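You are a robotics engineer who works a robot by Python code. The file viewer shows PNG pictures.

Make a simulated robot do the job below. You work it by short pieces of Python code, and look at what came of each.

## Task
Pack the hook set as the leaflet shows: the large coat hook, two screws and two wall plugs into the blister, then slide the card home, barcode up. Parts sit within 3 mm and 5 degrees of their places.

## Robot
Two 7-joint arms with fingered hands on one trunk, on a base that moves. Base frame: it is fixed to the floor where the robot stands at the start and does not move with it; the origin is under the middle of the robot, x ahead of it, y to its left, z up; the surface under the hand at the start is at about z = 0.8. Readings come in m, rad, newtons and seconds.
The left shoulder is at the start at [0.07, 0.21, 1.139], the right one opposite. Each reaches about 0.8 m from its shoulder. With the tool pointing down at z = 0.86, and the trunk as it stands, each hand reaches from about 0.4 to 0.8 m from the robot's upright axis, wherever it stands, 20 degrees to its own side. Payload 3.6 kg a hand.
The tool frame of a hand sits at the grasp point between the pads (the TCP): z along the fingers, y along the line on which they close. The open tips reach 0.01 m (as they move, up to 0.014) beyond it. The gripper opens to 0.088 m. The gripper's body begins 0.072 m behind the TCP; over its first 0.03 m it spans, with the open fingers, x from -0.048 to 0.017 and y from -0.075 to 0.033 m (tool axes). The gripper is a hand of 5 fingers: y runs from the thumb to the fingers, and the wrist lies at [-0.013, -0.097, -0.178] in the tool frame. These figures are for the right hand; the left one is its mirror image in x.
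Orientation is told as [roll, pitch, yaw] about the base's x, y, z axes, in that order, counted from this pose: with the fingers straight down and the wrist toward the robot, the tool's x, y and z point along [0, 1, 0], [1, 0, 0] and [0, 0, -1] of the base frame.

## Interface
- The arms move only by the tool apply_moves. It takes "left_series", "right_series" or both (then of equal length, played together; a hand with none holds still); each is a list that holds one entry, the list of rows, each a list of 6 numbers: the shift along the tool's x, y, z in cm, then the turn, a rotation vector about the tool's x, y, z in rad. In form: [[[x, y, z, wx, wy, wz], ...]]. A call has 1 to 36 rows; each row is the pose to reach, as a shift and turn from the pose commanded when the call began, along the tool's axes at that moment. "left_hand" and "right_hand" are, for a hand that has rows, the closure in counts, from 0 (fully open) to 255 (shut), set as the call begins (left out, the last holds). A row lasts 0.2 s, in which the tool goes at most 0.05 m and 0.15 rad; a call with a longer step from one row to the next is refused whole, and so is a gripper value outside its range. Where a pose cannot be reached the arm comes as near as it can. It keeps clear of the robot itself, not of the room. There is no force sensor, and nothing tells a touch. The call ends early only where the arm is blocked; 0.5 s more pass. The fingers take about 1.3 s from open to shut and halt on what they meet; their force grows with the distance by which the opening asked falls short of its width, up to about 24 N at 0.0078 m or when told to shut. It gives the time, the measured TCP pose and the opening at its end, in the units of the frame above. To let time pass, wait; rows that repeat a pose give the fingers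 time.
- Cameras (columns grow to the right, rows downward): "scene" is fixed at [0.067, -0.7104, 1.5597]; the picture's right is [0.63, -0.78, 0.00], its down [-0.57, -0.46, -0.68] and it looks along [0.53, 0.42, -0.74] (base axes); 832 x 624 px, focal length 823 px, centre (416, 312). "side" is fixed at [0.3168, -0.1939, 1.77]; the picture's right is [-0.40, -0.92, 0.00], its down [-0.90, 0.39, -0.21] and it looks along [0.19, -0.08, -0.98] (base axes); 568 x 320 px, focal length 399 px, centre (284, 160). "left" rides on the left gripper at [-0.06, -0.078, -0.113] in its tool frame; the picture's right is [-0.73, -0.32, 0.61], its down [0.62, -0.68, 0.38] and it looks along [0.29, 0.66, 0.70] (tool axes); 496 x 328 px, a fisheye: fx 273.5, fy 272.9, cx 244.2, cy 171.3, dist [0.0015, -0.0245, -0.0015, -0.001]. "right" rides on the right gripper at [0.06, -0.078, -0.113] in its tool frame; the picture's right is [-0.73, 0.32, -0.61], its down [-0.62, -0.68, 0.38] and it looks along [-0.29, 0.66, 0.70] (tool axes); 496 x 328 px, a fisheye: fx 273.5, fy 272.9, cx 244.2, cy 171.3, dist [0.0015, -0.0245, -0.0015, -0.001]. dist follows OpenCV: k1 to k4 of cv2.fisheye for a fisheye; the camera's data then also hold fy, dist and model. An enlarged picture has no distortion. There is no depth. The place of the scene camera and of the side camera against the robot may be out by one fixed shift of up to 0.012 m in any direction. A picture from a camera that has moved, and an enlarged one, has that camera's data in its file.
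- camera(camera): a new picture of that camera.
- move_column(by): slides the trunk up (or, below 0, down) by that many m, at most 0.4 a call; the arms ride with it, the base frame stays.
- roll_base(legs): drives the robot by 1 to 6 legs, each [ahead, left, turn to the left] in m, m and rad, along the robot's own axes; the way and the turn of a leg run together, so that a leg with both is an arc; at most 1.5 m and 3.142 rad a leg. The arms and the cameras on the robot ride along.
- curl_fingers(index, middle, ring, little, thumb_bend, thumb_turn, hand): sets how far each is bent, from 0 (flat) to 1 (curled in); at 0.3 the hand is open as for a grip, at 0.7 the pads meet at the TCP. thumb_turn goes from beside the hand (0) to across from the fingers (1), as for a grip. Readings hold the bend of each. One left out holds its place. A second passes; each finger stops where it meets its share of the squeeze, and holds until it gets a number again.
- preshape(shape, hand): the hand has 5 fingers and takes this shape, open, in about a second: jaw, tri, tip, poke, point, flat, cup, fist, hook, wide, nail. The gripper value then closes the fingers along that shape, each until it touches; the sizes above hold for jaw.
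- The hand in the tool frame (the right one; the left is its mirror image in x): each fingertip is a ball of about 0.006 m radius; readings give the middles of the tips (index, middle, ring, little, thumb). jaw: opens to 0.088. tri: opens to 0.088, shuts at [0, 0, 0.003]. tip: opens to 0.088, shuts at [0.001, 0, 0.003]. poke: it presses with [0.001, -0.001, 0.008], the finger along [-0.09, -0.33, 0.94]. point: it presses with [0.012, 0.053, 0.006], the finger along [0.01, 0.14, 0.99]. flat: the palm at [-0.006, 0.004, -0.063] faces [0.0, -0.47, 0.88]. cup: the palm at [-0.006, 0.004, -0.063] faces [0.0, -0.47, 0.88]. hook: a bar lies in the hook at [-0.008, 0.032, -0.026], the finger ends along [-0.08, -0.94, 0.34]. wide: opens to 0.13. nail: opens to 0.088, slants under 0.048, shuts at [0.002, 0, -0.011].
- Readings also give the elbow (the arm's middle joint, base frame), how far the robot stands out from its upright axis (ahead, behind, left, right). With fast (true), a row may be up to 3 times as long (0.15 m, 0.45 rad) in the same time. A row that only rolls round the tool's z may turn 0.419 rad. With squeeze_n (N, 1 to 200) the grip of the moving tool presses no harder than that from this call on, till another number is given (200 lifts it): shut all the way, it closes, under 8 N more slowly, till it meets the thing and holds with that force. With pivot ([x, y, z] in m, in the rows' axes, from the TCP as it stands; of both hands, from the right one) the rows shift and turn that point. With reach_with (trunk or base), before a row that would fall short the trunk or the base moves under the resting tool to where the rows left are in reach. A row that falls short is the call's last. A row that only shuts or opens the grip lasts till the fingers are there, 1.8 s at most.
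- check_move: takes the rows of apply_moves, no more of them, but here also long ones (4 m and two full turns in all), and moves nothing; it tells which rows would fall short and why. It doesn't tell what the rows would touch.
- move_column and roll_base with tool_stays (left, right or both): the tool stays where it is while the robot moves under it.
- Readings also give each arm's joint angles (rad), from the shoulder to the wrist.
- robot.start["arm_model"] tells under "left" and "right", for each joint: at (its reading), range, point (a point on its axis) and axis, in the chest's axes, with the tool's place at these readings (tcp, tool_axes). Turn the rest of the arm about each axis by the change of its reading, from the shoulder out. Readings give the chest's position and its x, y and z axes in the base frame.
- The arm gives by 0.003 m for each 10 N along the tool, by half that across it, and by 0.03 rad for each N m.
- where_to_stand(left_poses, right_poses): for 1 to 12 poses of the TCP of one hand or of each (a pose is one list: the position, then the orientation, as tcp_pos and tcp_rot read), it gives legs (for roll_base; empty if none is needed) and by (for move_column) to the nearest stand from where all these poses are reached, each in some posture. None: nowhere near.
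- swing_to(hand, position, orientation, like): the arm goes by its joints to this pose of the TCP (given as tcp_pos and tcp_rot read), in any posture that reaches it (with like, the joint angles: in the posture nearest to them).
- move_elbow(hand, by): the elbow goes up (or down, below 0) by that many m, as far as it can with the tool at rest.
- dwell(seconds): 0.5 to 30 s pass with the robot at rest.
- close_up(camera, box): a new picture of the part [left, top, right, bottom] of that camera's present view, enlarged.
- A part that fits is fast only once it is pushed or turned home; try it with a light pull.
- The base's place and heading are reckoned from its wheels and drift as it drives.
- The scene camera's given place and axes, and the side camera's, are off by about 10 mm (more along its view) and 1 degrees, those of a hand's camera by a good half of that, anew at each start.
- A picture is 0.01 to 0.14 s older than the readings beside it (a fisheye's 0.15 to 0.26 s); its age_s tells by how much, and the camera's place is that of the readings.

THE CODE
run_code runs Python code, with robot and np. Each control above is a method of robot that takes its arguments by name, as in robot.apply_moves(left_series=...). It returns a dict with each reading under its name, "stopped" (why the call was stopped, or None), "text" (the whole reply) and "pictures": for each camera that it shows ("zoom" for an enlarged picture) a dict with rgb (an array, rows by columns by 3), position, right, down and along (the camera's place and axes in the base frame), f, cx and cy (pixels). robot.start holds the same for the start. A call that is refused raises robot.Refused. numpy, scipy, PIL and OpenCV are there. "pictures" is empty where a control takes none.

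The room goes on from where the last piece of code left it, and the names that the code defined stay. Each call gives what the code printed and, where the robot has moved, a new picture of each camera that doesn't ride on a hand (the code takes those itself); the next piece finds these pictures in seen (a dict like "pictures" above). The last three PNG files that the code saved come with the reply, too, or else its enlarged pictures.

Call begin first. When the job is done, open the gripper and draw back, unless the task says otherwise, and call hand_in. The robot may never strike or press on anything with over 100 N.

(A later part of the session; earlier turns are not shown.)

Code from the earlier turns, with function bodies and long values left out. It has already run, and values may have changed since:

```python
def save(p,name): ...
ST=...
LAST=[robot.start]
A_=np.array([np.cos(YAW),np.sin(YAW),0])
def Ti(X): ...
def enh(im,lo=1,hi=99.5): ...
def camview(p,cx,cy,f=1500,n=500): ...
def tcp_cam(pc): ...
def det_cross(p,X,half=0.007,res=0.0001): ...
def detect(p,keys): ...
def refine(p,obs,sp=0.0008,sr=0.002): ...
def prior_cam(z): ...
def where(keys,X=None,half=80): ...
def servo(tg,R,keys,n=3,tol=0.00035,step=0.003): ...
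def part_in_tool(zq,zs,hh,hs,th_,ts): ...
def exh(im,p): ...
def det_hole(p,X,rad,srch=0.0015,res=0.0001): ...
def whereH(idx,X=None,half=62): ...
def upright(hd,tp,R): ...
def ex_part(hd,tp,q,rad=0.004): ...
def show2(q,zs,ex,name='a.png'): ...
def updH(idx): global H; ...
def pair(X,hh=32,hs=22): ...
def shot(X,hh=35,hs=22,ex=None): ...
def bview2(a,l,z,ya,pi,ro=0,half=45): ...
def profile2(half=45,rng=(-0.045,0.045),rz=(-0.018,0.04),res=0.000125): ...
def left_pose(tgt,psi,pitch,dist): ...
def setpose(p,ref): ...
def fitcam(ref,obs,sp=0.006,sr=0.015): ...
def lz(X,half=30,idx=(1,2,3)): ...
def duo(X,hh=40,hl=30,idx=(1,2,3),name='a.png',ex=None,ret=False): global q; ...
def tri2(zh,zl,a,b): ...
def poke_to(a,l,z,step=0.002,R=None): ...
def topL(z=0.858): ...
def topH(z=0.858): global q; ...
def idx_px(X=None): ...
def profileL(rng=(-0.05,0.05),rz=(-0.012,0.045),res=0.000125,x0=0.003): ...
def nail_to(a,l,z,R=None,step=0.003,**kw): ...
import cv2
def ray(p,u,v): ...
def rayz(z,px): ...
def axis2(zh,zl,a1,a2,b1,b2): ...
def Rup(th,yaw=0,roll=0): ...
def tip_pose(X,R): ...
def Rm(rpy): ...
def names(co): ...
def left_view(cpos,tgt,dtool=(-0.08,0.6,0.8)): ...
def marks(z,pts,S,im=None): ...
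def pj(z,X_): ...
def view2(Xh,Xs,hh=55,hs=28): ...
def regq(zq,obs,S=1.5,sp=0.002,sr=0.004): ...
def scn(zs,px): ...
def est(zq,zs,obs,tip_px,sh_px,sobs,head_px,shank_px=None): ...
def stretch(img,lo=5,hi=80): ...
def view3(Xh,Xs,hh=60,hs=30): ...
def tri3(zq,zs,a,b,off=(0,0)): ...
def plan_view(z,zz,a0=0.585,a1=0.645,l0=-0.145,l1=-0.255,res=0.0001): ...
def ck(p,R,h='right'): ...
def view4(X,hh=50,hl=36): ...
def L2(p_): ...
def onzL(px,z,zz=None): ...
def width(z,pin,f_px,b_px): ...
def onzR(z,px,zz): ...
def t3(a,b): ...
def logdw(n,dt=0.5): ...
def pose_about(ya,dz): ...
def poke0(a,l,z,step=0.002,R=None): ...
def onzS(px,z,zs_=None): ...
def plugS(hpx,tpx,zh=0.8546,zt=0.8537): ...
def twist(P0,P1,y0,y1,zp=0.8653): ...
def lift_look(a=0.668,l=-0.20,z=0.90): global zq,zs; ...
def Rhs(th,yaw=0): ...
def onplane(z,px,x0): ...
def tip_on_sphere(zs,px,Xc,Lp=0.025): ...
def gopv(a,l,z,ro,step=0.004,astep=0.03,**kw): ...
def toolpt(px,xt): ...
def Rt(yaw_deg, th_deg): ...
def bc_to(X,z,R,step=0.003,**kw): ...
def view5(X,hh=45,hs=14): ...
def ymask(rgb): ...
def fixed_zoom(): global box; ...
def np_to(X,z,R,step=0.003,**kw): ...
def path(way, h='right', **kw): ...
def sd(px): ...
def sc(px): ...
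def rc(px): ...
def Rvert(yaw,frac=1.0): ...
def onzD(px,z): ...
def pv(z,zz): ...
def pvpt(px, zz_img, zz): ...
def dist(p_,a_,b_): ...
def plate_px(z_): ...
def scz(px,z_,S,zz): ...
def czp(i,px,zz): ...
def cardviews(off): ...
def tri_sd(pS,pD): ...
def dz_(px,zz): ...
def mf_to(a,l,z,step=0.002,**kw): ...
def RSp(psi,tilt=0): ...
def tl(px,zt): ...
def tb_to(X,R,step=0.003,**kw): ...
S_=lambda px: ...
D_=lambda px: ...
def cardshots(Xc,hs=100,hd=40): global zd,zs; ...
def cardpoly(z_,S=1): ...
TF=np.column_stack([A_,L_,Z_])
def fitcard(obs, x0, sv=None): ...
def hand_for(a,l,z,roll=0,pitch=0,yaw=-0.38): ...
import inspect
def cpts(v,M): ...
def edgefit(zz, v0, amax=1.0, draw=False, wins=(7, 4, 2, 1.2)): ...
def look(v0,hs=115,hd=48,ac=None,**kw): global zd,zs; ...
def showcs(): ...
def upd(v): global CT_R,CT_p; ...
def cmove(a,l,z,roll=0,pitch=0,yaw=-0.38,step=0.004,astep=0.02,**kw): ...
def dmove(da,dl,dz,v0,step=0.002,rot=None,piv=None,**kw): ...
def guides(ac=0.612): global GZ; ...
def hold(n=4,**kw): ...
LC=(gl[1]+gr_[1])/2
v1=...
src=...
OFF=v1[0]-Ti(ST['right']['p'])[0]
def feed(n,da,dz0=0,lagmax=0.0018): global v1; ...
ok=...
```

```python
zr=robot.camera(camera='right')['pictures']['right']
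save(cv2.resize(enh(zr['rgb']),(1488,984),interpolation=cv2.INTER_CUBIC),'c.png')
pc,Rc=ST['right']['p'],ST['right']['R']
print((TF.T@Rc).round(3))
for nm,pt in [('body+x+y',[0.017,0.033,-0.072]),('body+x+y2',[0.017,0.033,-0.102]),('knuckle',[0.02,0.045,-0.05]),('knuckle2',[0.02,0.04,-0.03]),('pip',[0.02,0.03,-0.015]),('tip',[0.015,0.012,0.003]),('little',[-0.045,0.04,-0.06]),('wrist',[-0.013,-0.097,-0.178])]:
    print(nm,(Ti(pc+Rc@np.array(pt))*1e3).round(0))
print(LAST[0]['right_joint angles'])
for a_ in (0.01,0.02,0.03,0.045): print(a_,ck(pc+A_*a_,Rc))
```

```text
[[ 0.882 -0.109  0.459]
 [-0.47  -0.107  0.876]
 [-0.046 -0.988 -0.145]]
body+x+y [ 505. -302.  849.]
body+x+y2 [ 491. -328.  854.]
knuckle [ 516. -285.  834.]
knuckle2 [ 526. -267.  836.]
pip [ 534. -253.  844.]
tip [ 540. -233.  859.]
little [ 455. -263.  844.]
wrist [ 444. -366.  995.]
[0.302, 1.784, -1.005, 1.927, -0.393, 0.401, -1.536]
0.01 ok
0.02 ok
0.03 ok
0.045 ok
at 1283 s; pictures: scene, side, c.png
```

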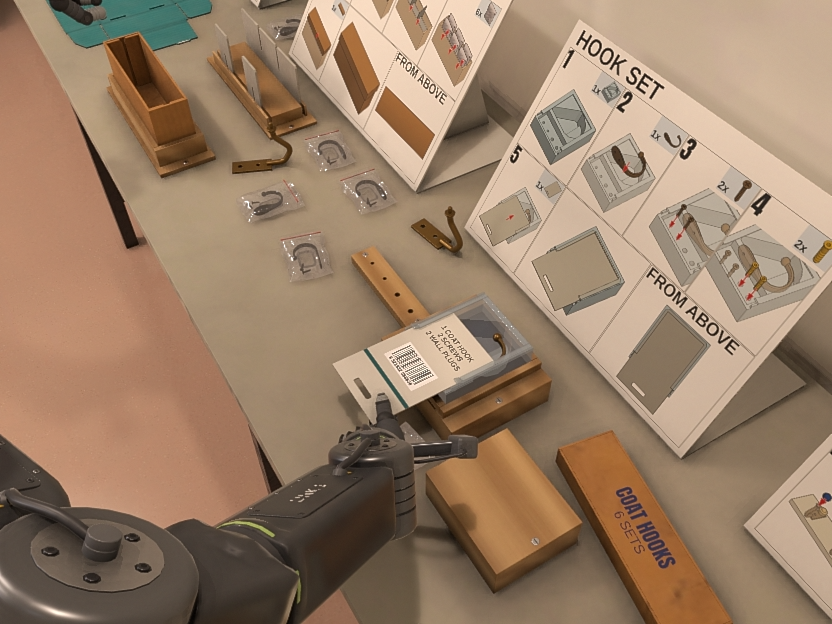

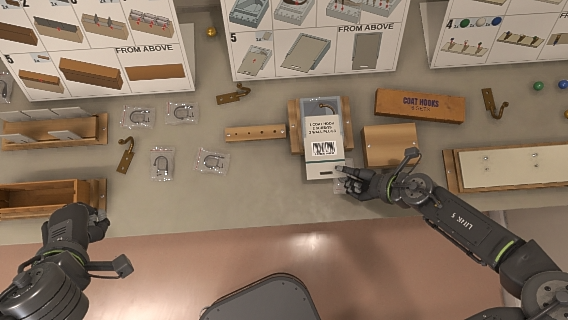

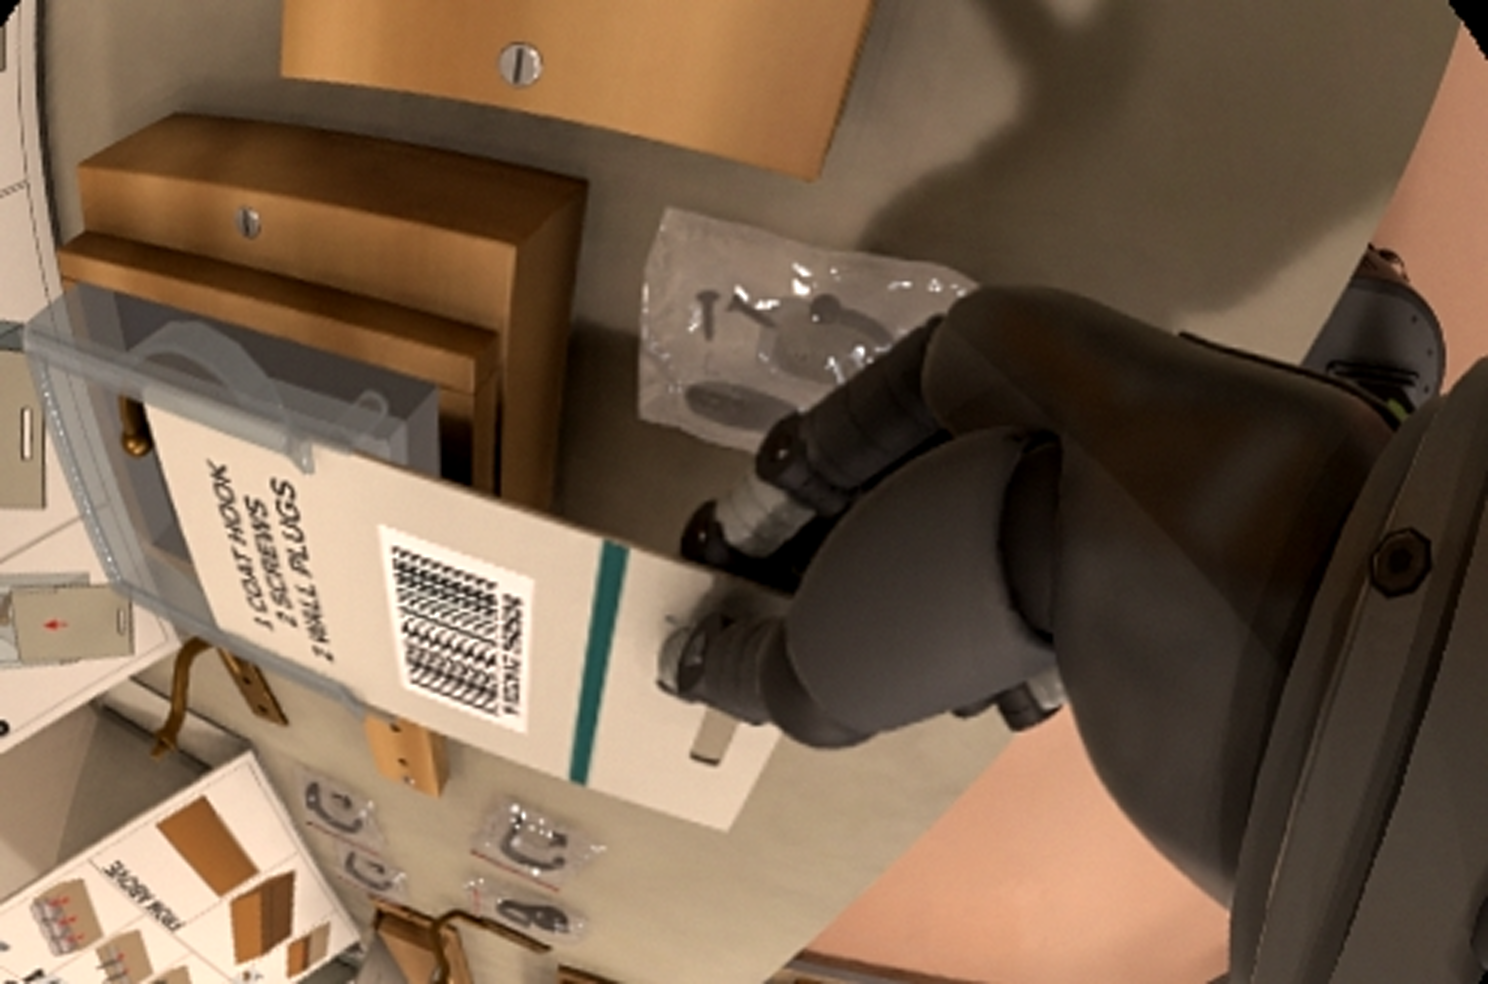

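```python
def handpic(nm='c.png'):
    robot.dwell(seconds=0.5)
    zr=robot.camera(camera='right')['pictures']['right']
    save(cv2.resize(enh(zr['rgb']),(1488,984),interpolation=cv2.INTER_CUBIC),nm)
ok=feed(6,0.004,0.0002)
showcs(); handpic()
```

```text
1283.7 [[0.0068, 0.0044, 0.0022], [-0.0067, 0.0056, 0.0026]] [-0.0001, -0.0061, 0.0017] hand [ 528.5 -226.4  872.4] cmd [ 530.5 -226.9  872.6]
front [ 659.57 -198.91  870.11] rot [-0.15 -0.16 -0.79] n 50 med 0.07 z RL,FL,FR,RR [869.6 870.  870.2 869.8]
   lag -0.25
1284.6 [[0.0068, 0.0044, 0.0022], [-0.0067, 0.0056, 0.0026]] [-0.0001, -0.0061, 0.0017] hand [ 534.1 -227.3  871.2] cmd [ 534.5 -227.   872.6]
front [ 663.85 -199.06  870.19] rot [-0.07 -0.07 -0.76] n 50 med 0.13 z RL,FL,FR,RR [869.9 870.1 870.2 870. ]
   lag -0.54
1285.5 [[0.0068, 0.0044, 0.0022], [-0.0067, 0.0056, 0.0026]] [-0.0001, -0.0061, 0.0017] hand [ 537.7 -226.5  872. ] cmd [ 538.5 -227.   872.6]
front [ 667.83 -199.1   870.41] rot [-0.2  -0.11 -0.89] n 46 med 0.1 z RL,FL,FR,RR [870.  870.3 870.5 870.3]
   lag -0.52
1286.5 [[0.0068, 0.0044, 0.0022], [-0.0067, 0.0056, 0.0026]] [-0.0001, -0.0061, 0.0017] hand [ 542.3 -227.3  872.5] cmd [ 542.5 -227.   872.6]
front [ 671.65 -199.02  870.61] rot [-0.4  -0.27 -0.82] n 46 med 0.1 z RL,FL,FR,RR [869.6 870.3 870.9 870.2]
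   lag -0.34
1287.4 [[0.0068, 0.0044, 0.0022], [-0.0067, 0.0056, 0.0026]] [-0.0001, -0.0061, 0.0017] hand [ 545.8 -227.1  872.1] cmd [ 546.5 -227.   872.6]
front [ 675.94 -199.36  870.37] rot [-0.54  0.13 -0.95] n 42 med 0.03 z RL,FL,FR,RR [870.3 870.  870.8 871.1]
   lag -0.63
1288.4 [[0.0068, 0.0044, 0.0022], [-0.0067, 0.0056, 0.0026]] [-0.0001, -0.0061, 0.0017] hand [ 549.7 -227.9  872.4] cmd [ 550.5 -227.1  872.6]
front [ 679.84 -199.41  870.77] rot [-0.5  -0.07 -0.87] n 42 med 0.08 z RL,FL,FR,RR [870.2 870.4 871.1 871. ]
   lag -0.53
at 1289 s; pictures: scene, side, a.png, b.png, c.png
```

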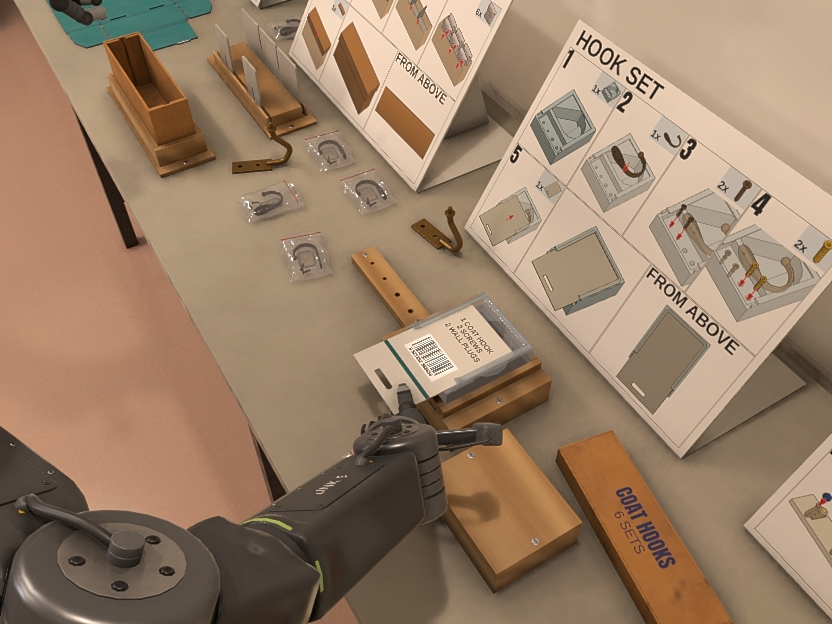

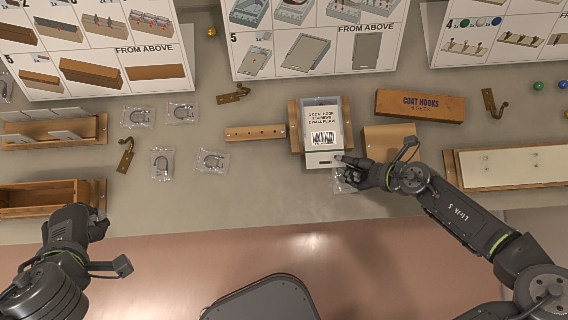

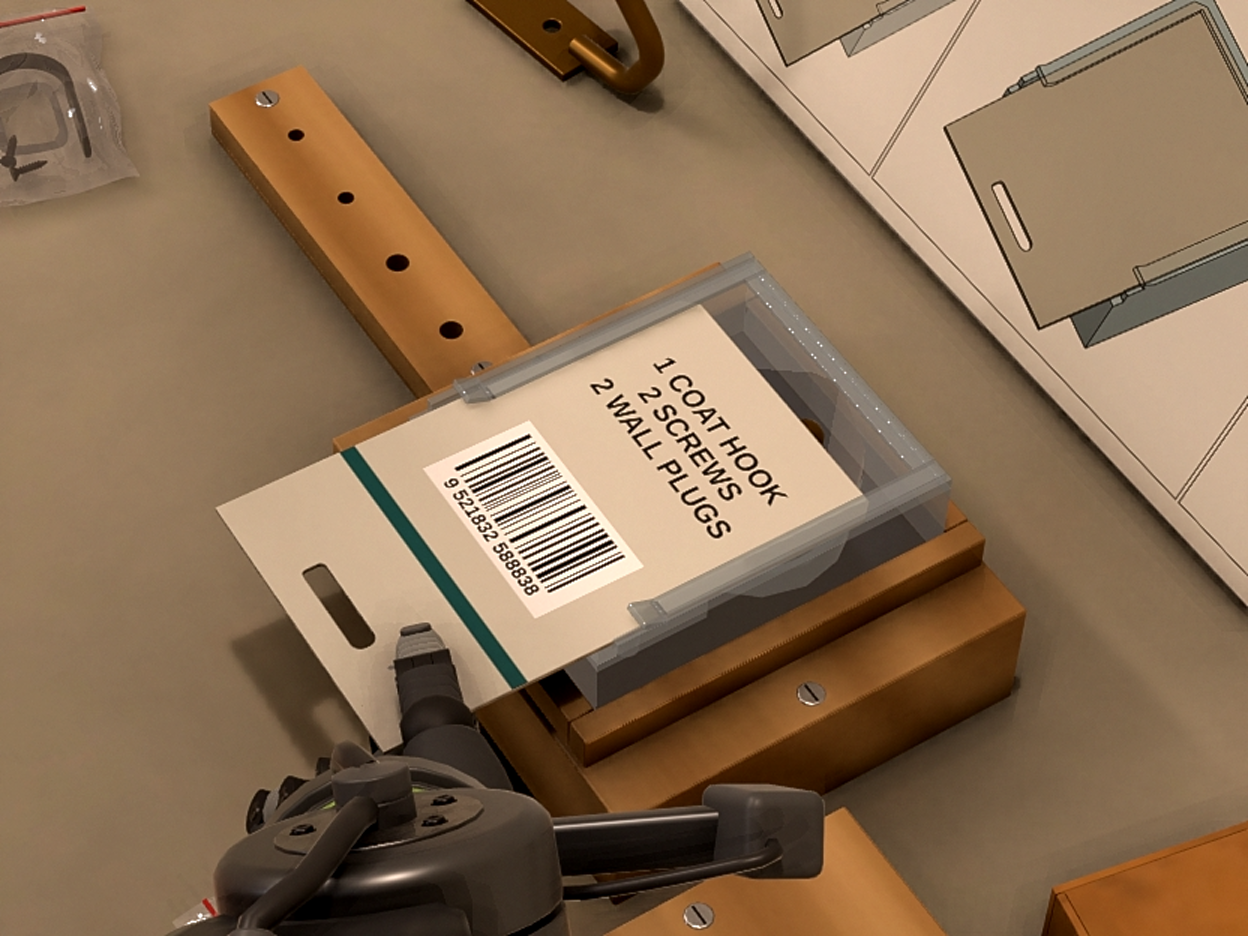

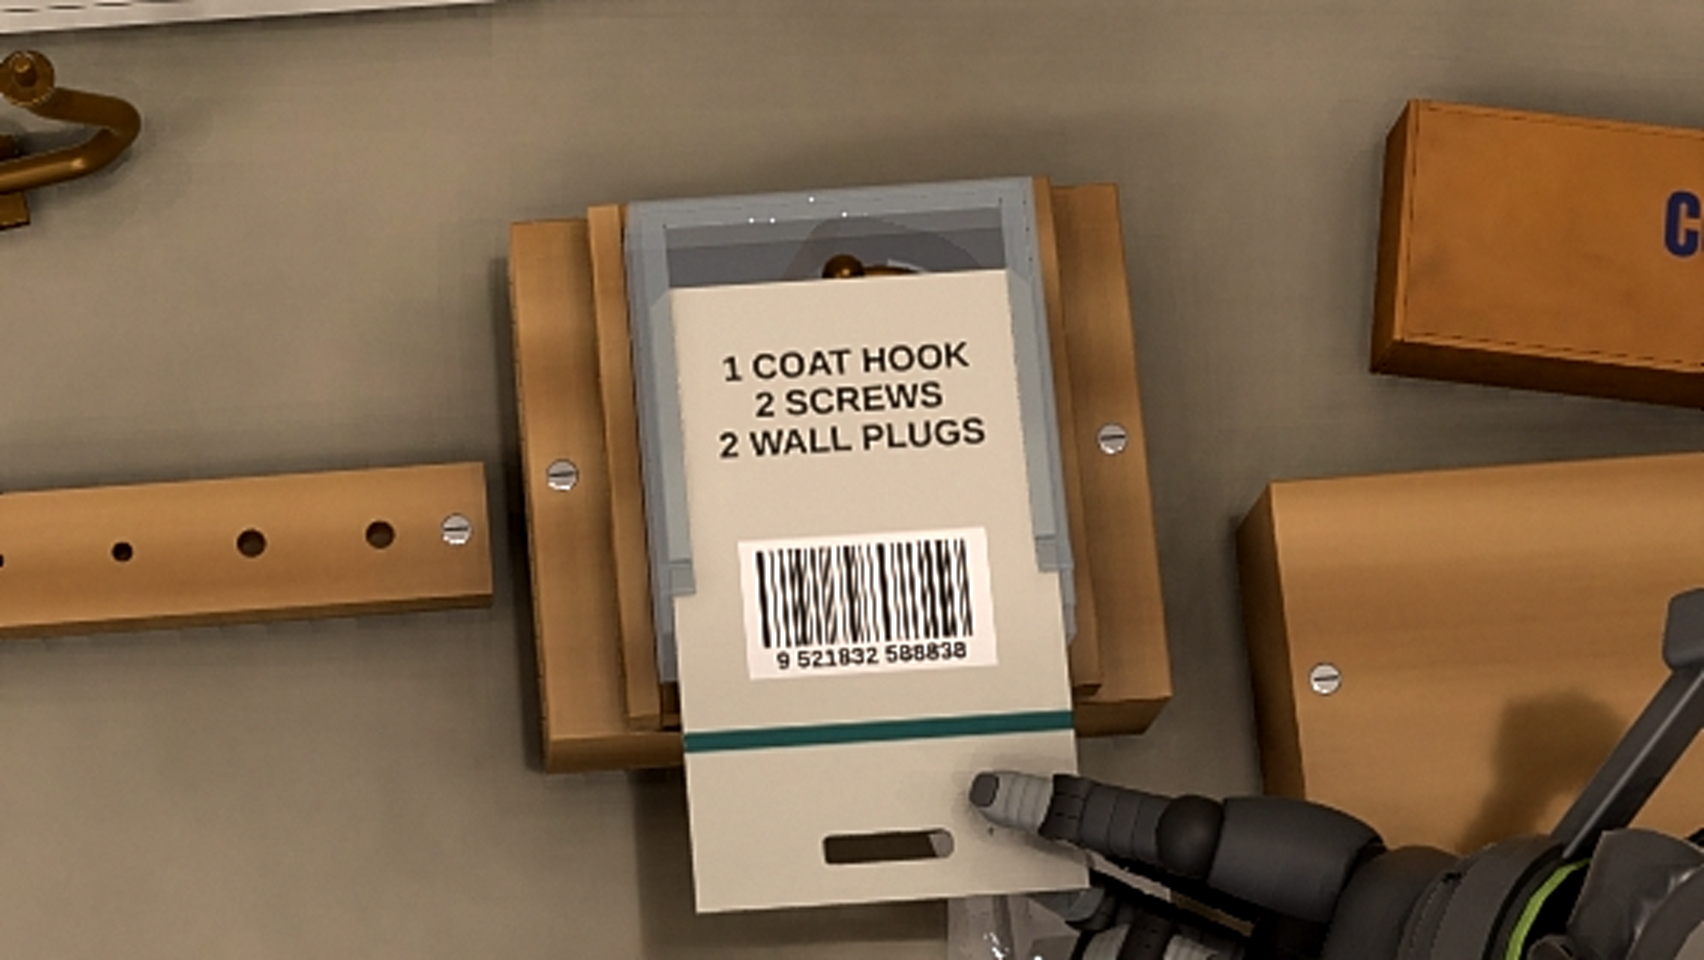

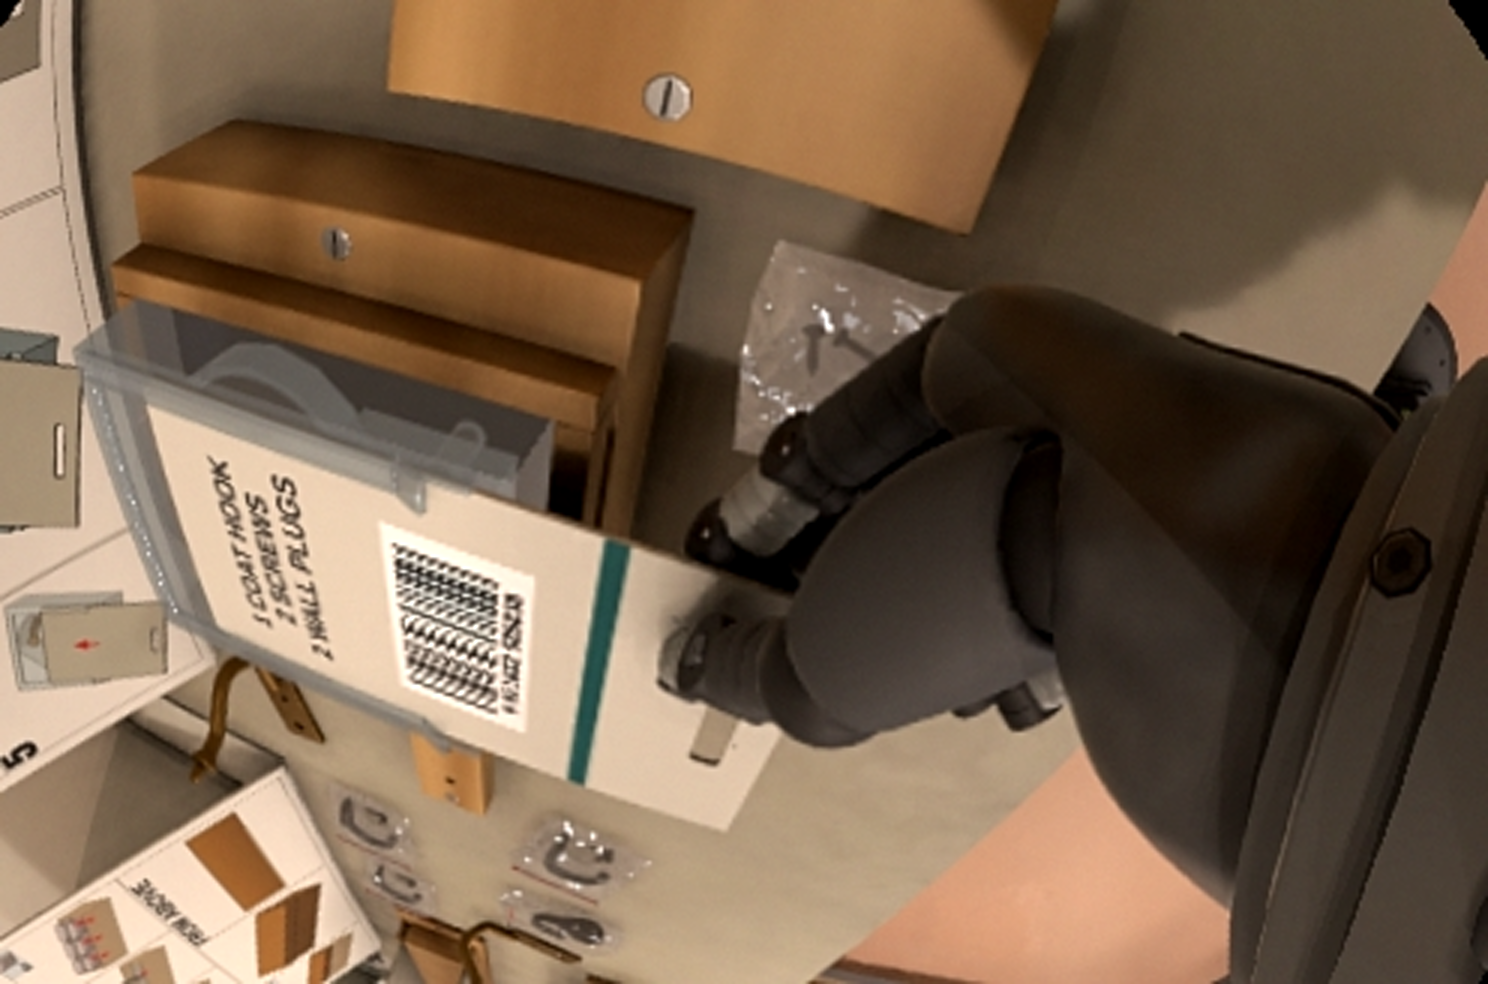

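```python
hold(5,right_hand=222)
v1=look(v1,amax=0.594,wins=(4,2,1.2))
v1=dmove(-0.011,0,0,v1,step=0.004,amax=0.594,wins=(4,2,1.2))
showcs(); handpic()
```

```text
1290.8 [[0.0069, 0.0112, 0.0031], [-0.0066, 0.0117, 0.0033]] [0.0003, -0.0118, 0.0018] 0.012 [0.65, 0.65, 0.95, 0.96, 0.64, 1.0]
front [ 680.39 -199.56  870.74] rot [-0.42 -0.68 -0.72] n 42 med 0.07 z RL,FL,FR,RR [868.6 870.4 871.  869.3]
1291.8 [[0.0069, 0.0112, 0.0031], [-0.0066, 0.0117, 0.0033]] [0.0003, -0.0118, 0.0018] hand [ 538.9 -226.6  872.3] cmd [ 539.5 -227.1  872.6]
front [ 680.39 -199.51  870.72] rot [-0.49 -0.65 -0.71] n 42 med 0.07 z RL,FL,FR,RR [868.6 870.4 871.1 869.4]
at 1292 s; pictures: scene, side, a.png, b.png, c.png
```

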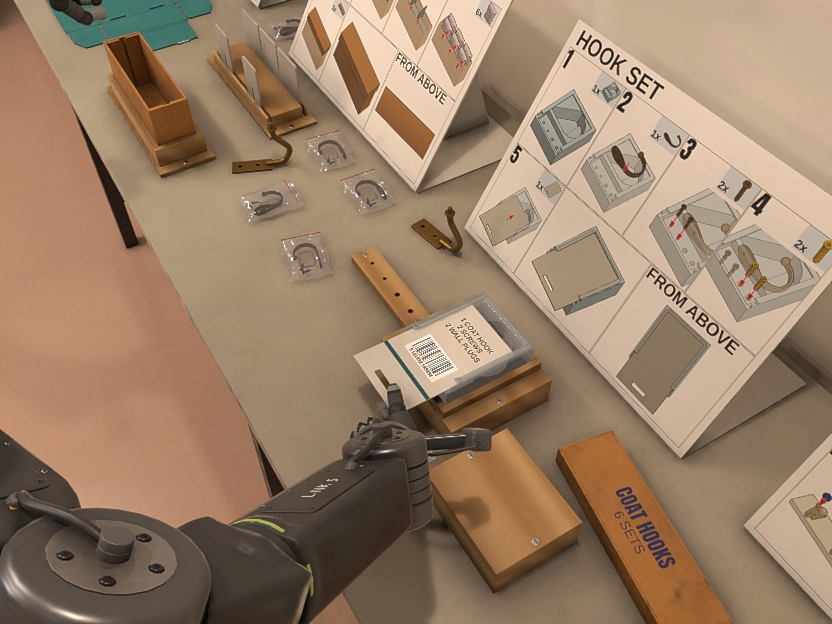

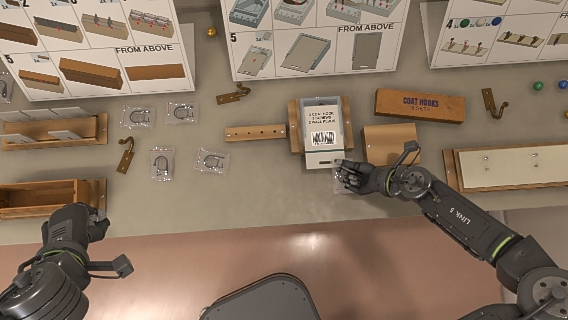

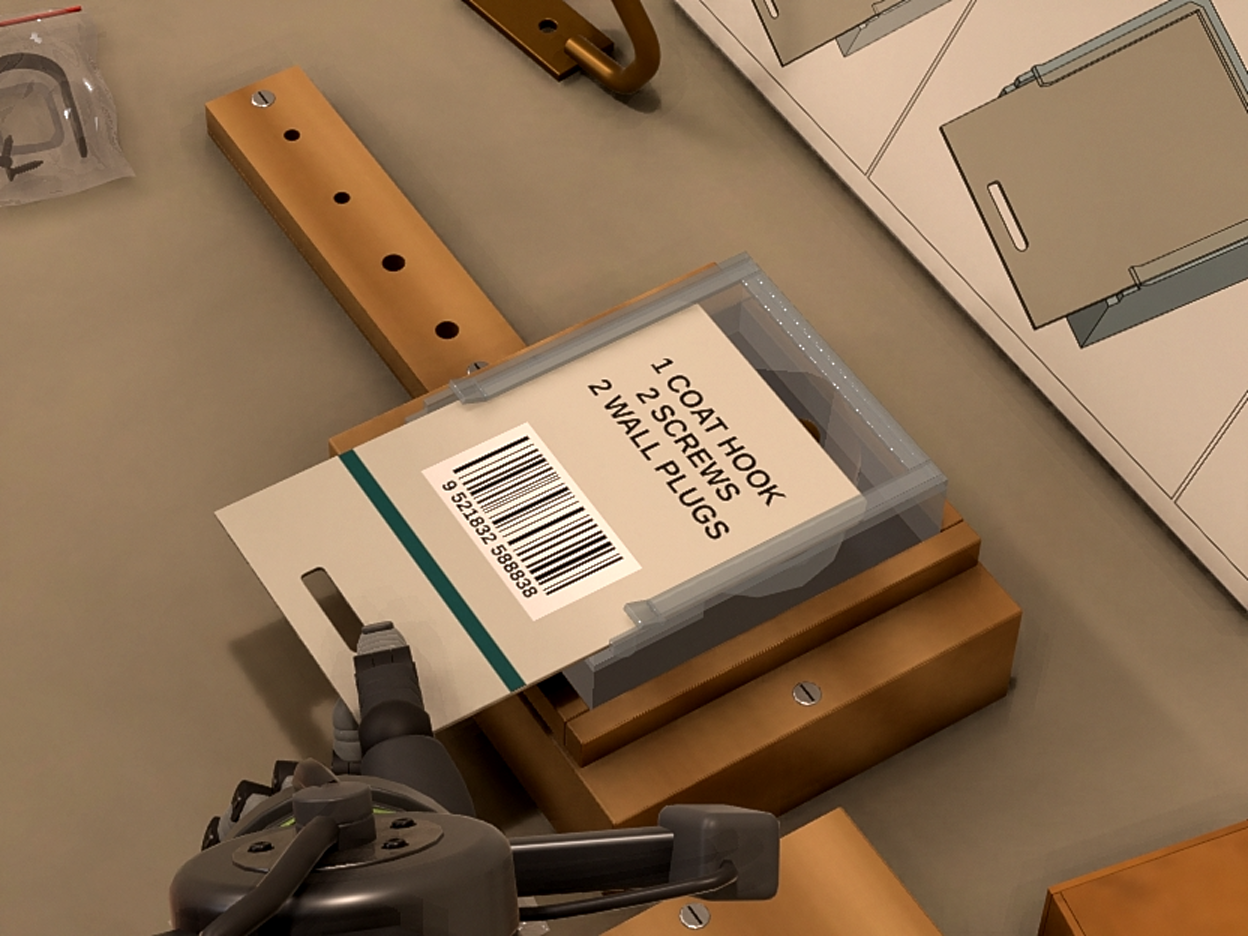

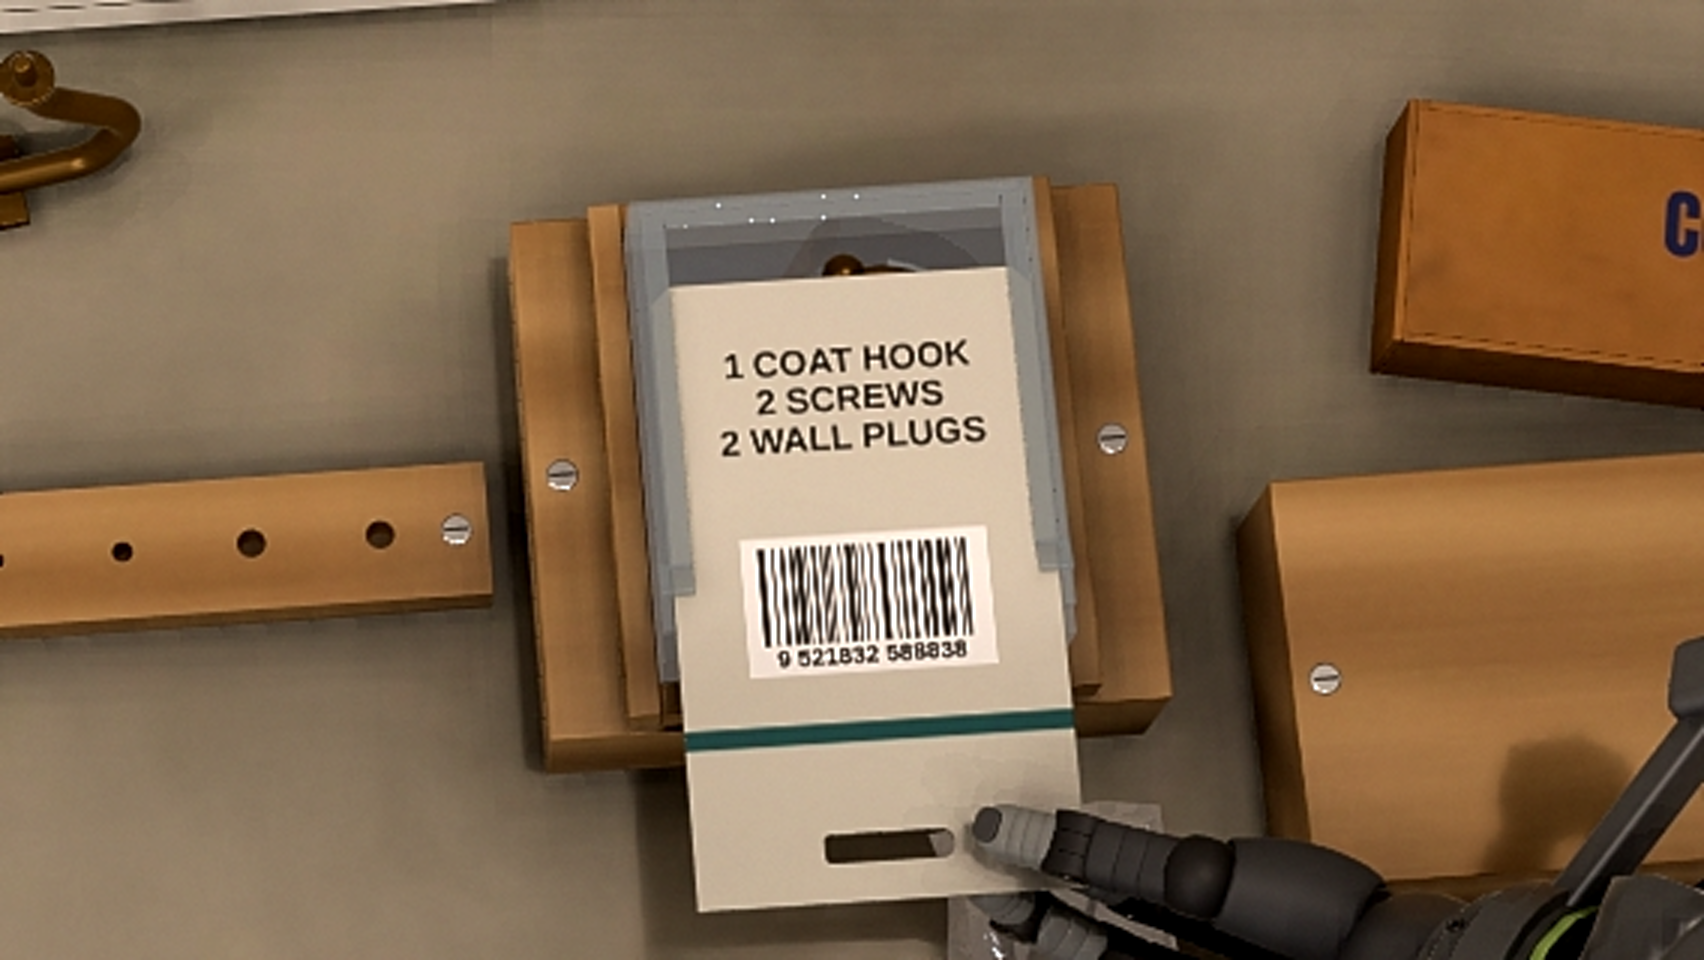

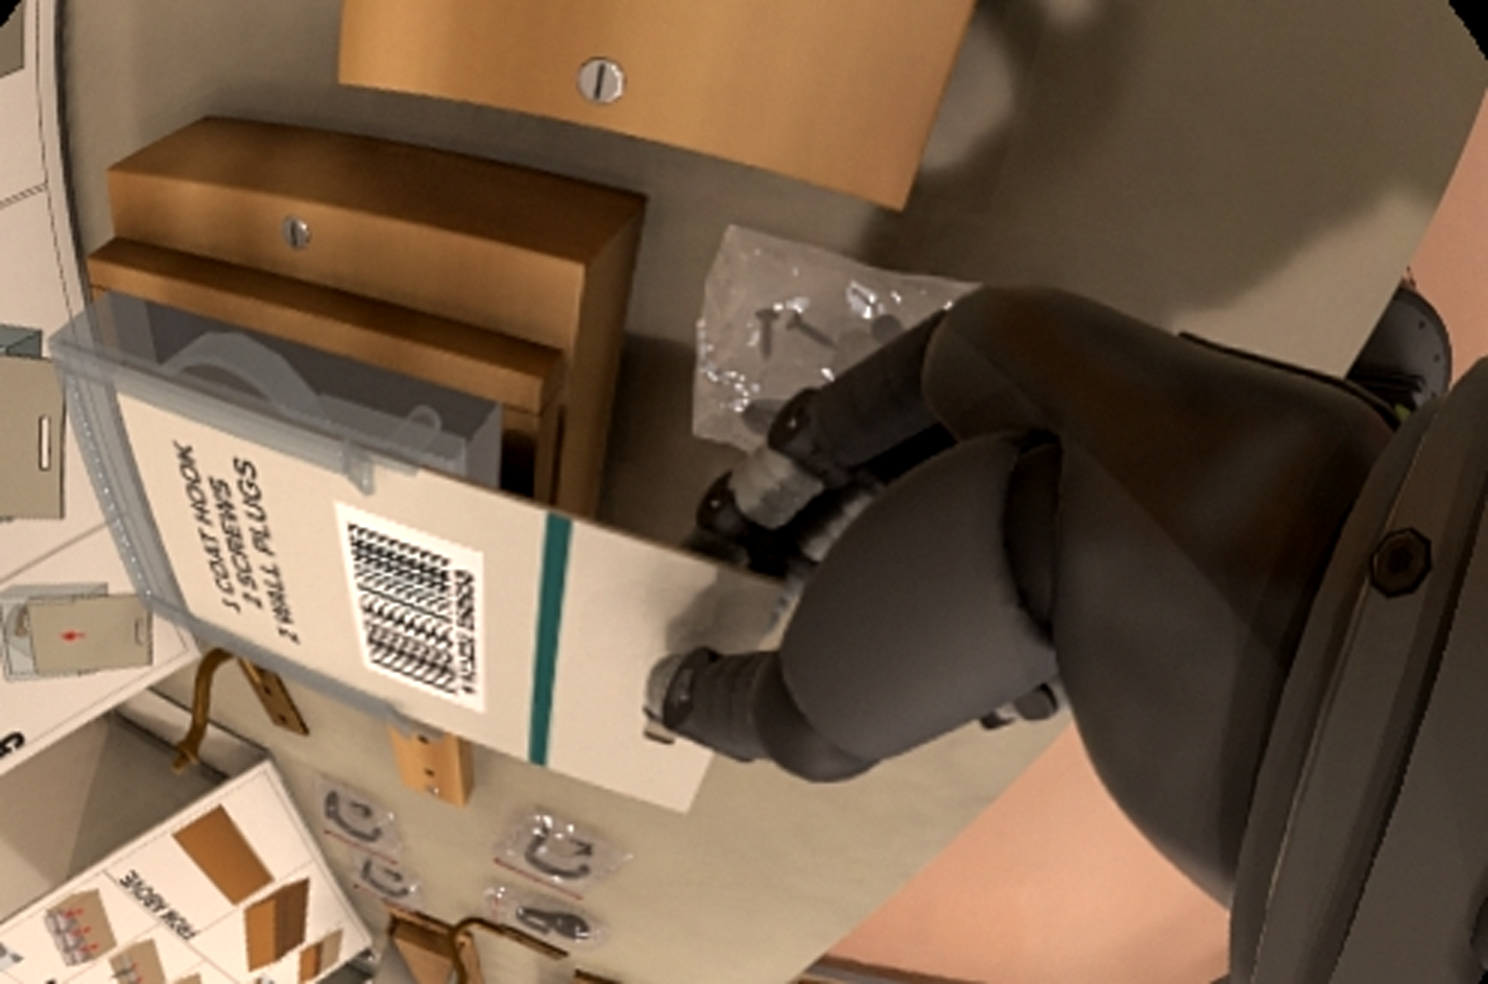

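```python
rr=path([(ST['right']['p']+TF@np.array([0.002,-0.0005,-0.0004]),ST['right']['R'],0.002,0.02)])
hold(8,right_hand=255,squeeze_n=6)
v1=look(v1,amax=0.594,wins=(4,2,1.2))
hold(2)
v1=look(v1,amax=0.594,wins=(4,2,1.2))
OFF=v1[0]-Ti(ST['right']['p'])[0]; print(OFF)
showcs(); handpic()
```

```text
1295.2 [[0.0072, 0.0051, 0.0027], [-0.0068, 0.004, 0.0043]] [0.0002, -0.0057, 0.002] 0.0002 [0.71, 0.7, 1.0, 1.0, 0.69, 1.0]
front [ 680.49 -199.29  870.7 ] rot [-0.4  -0.1  -0.66] n 42 med 0.08 z RL,FL,FR,RR [870.1 870.4 871.  870.8]
1295.7 [[0.0072, 0.0051, 0.0027], [-0.0068, 0.004, 0.0043]] [0.0002, -0.0057, 0.002] 0.0002 [0.71, 0.7, 1.0, 1.0, 0.69, 1.0]
front [ 680.49 -199.28  870.7 ] rot [-0.38 -0.1  -0.66] n 42 med 0.08 z RL,FL,FR,RR [870.1 870.4 871.  870.7]
0.13903919273535426
at 1296 s; pictures: scene, side, a.png, b.png, c.png
```

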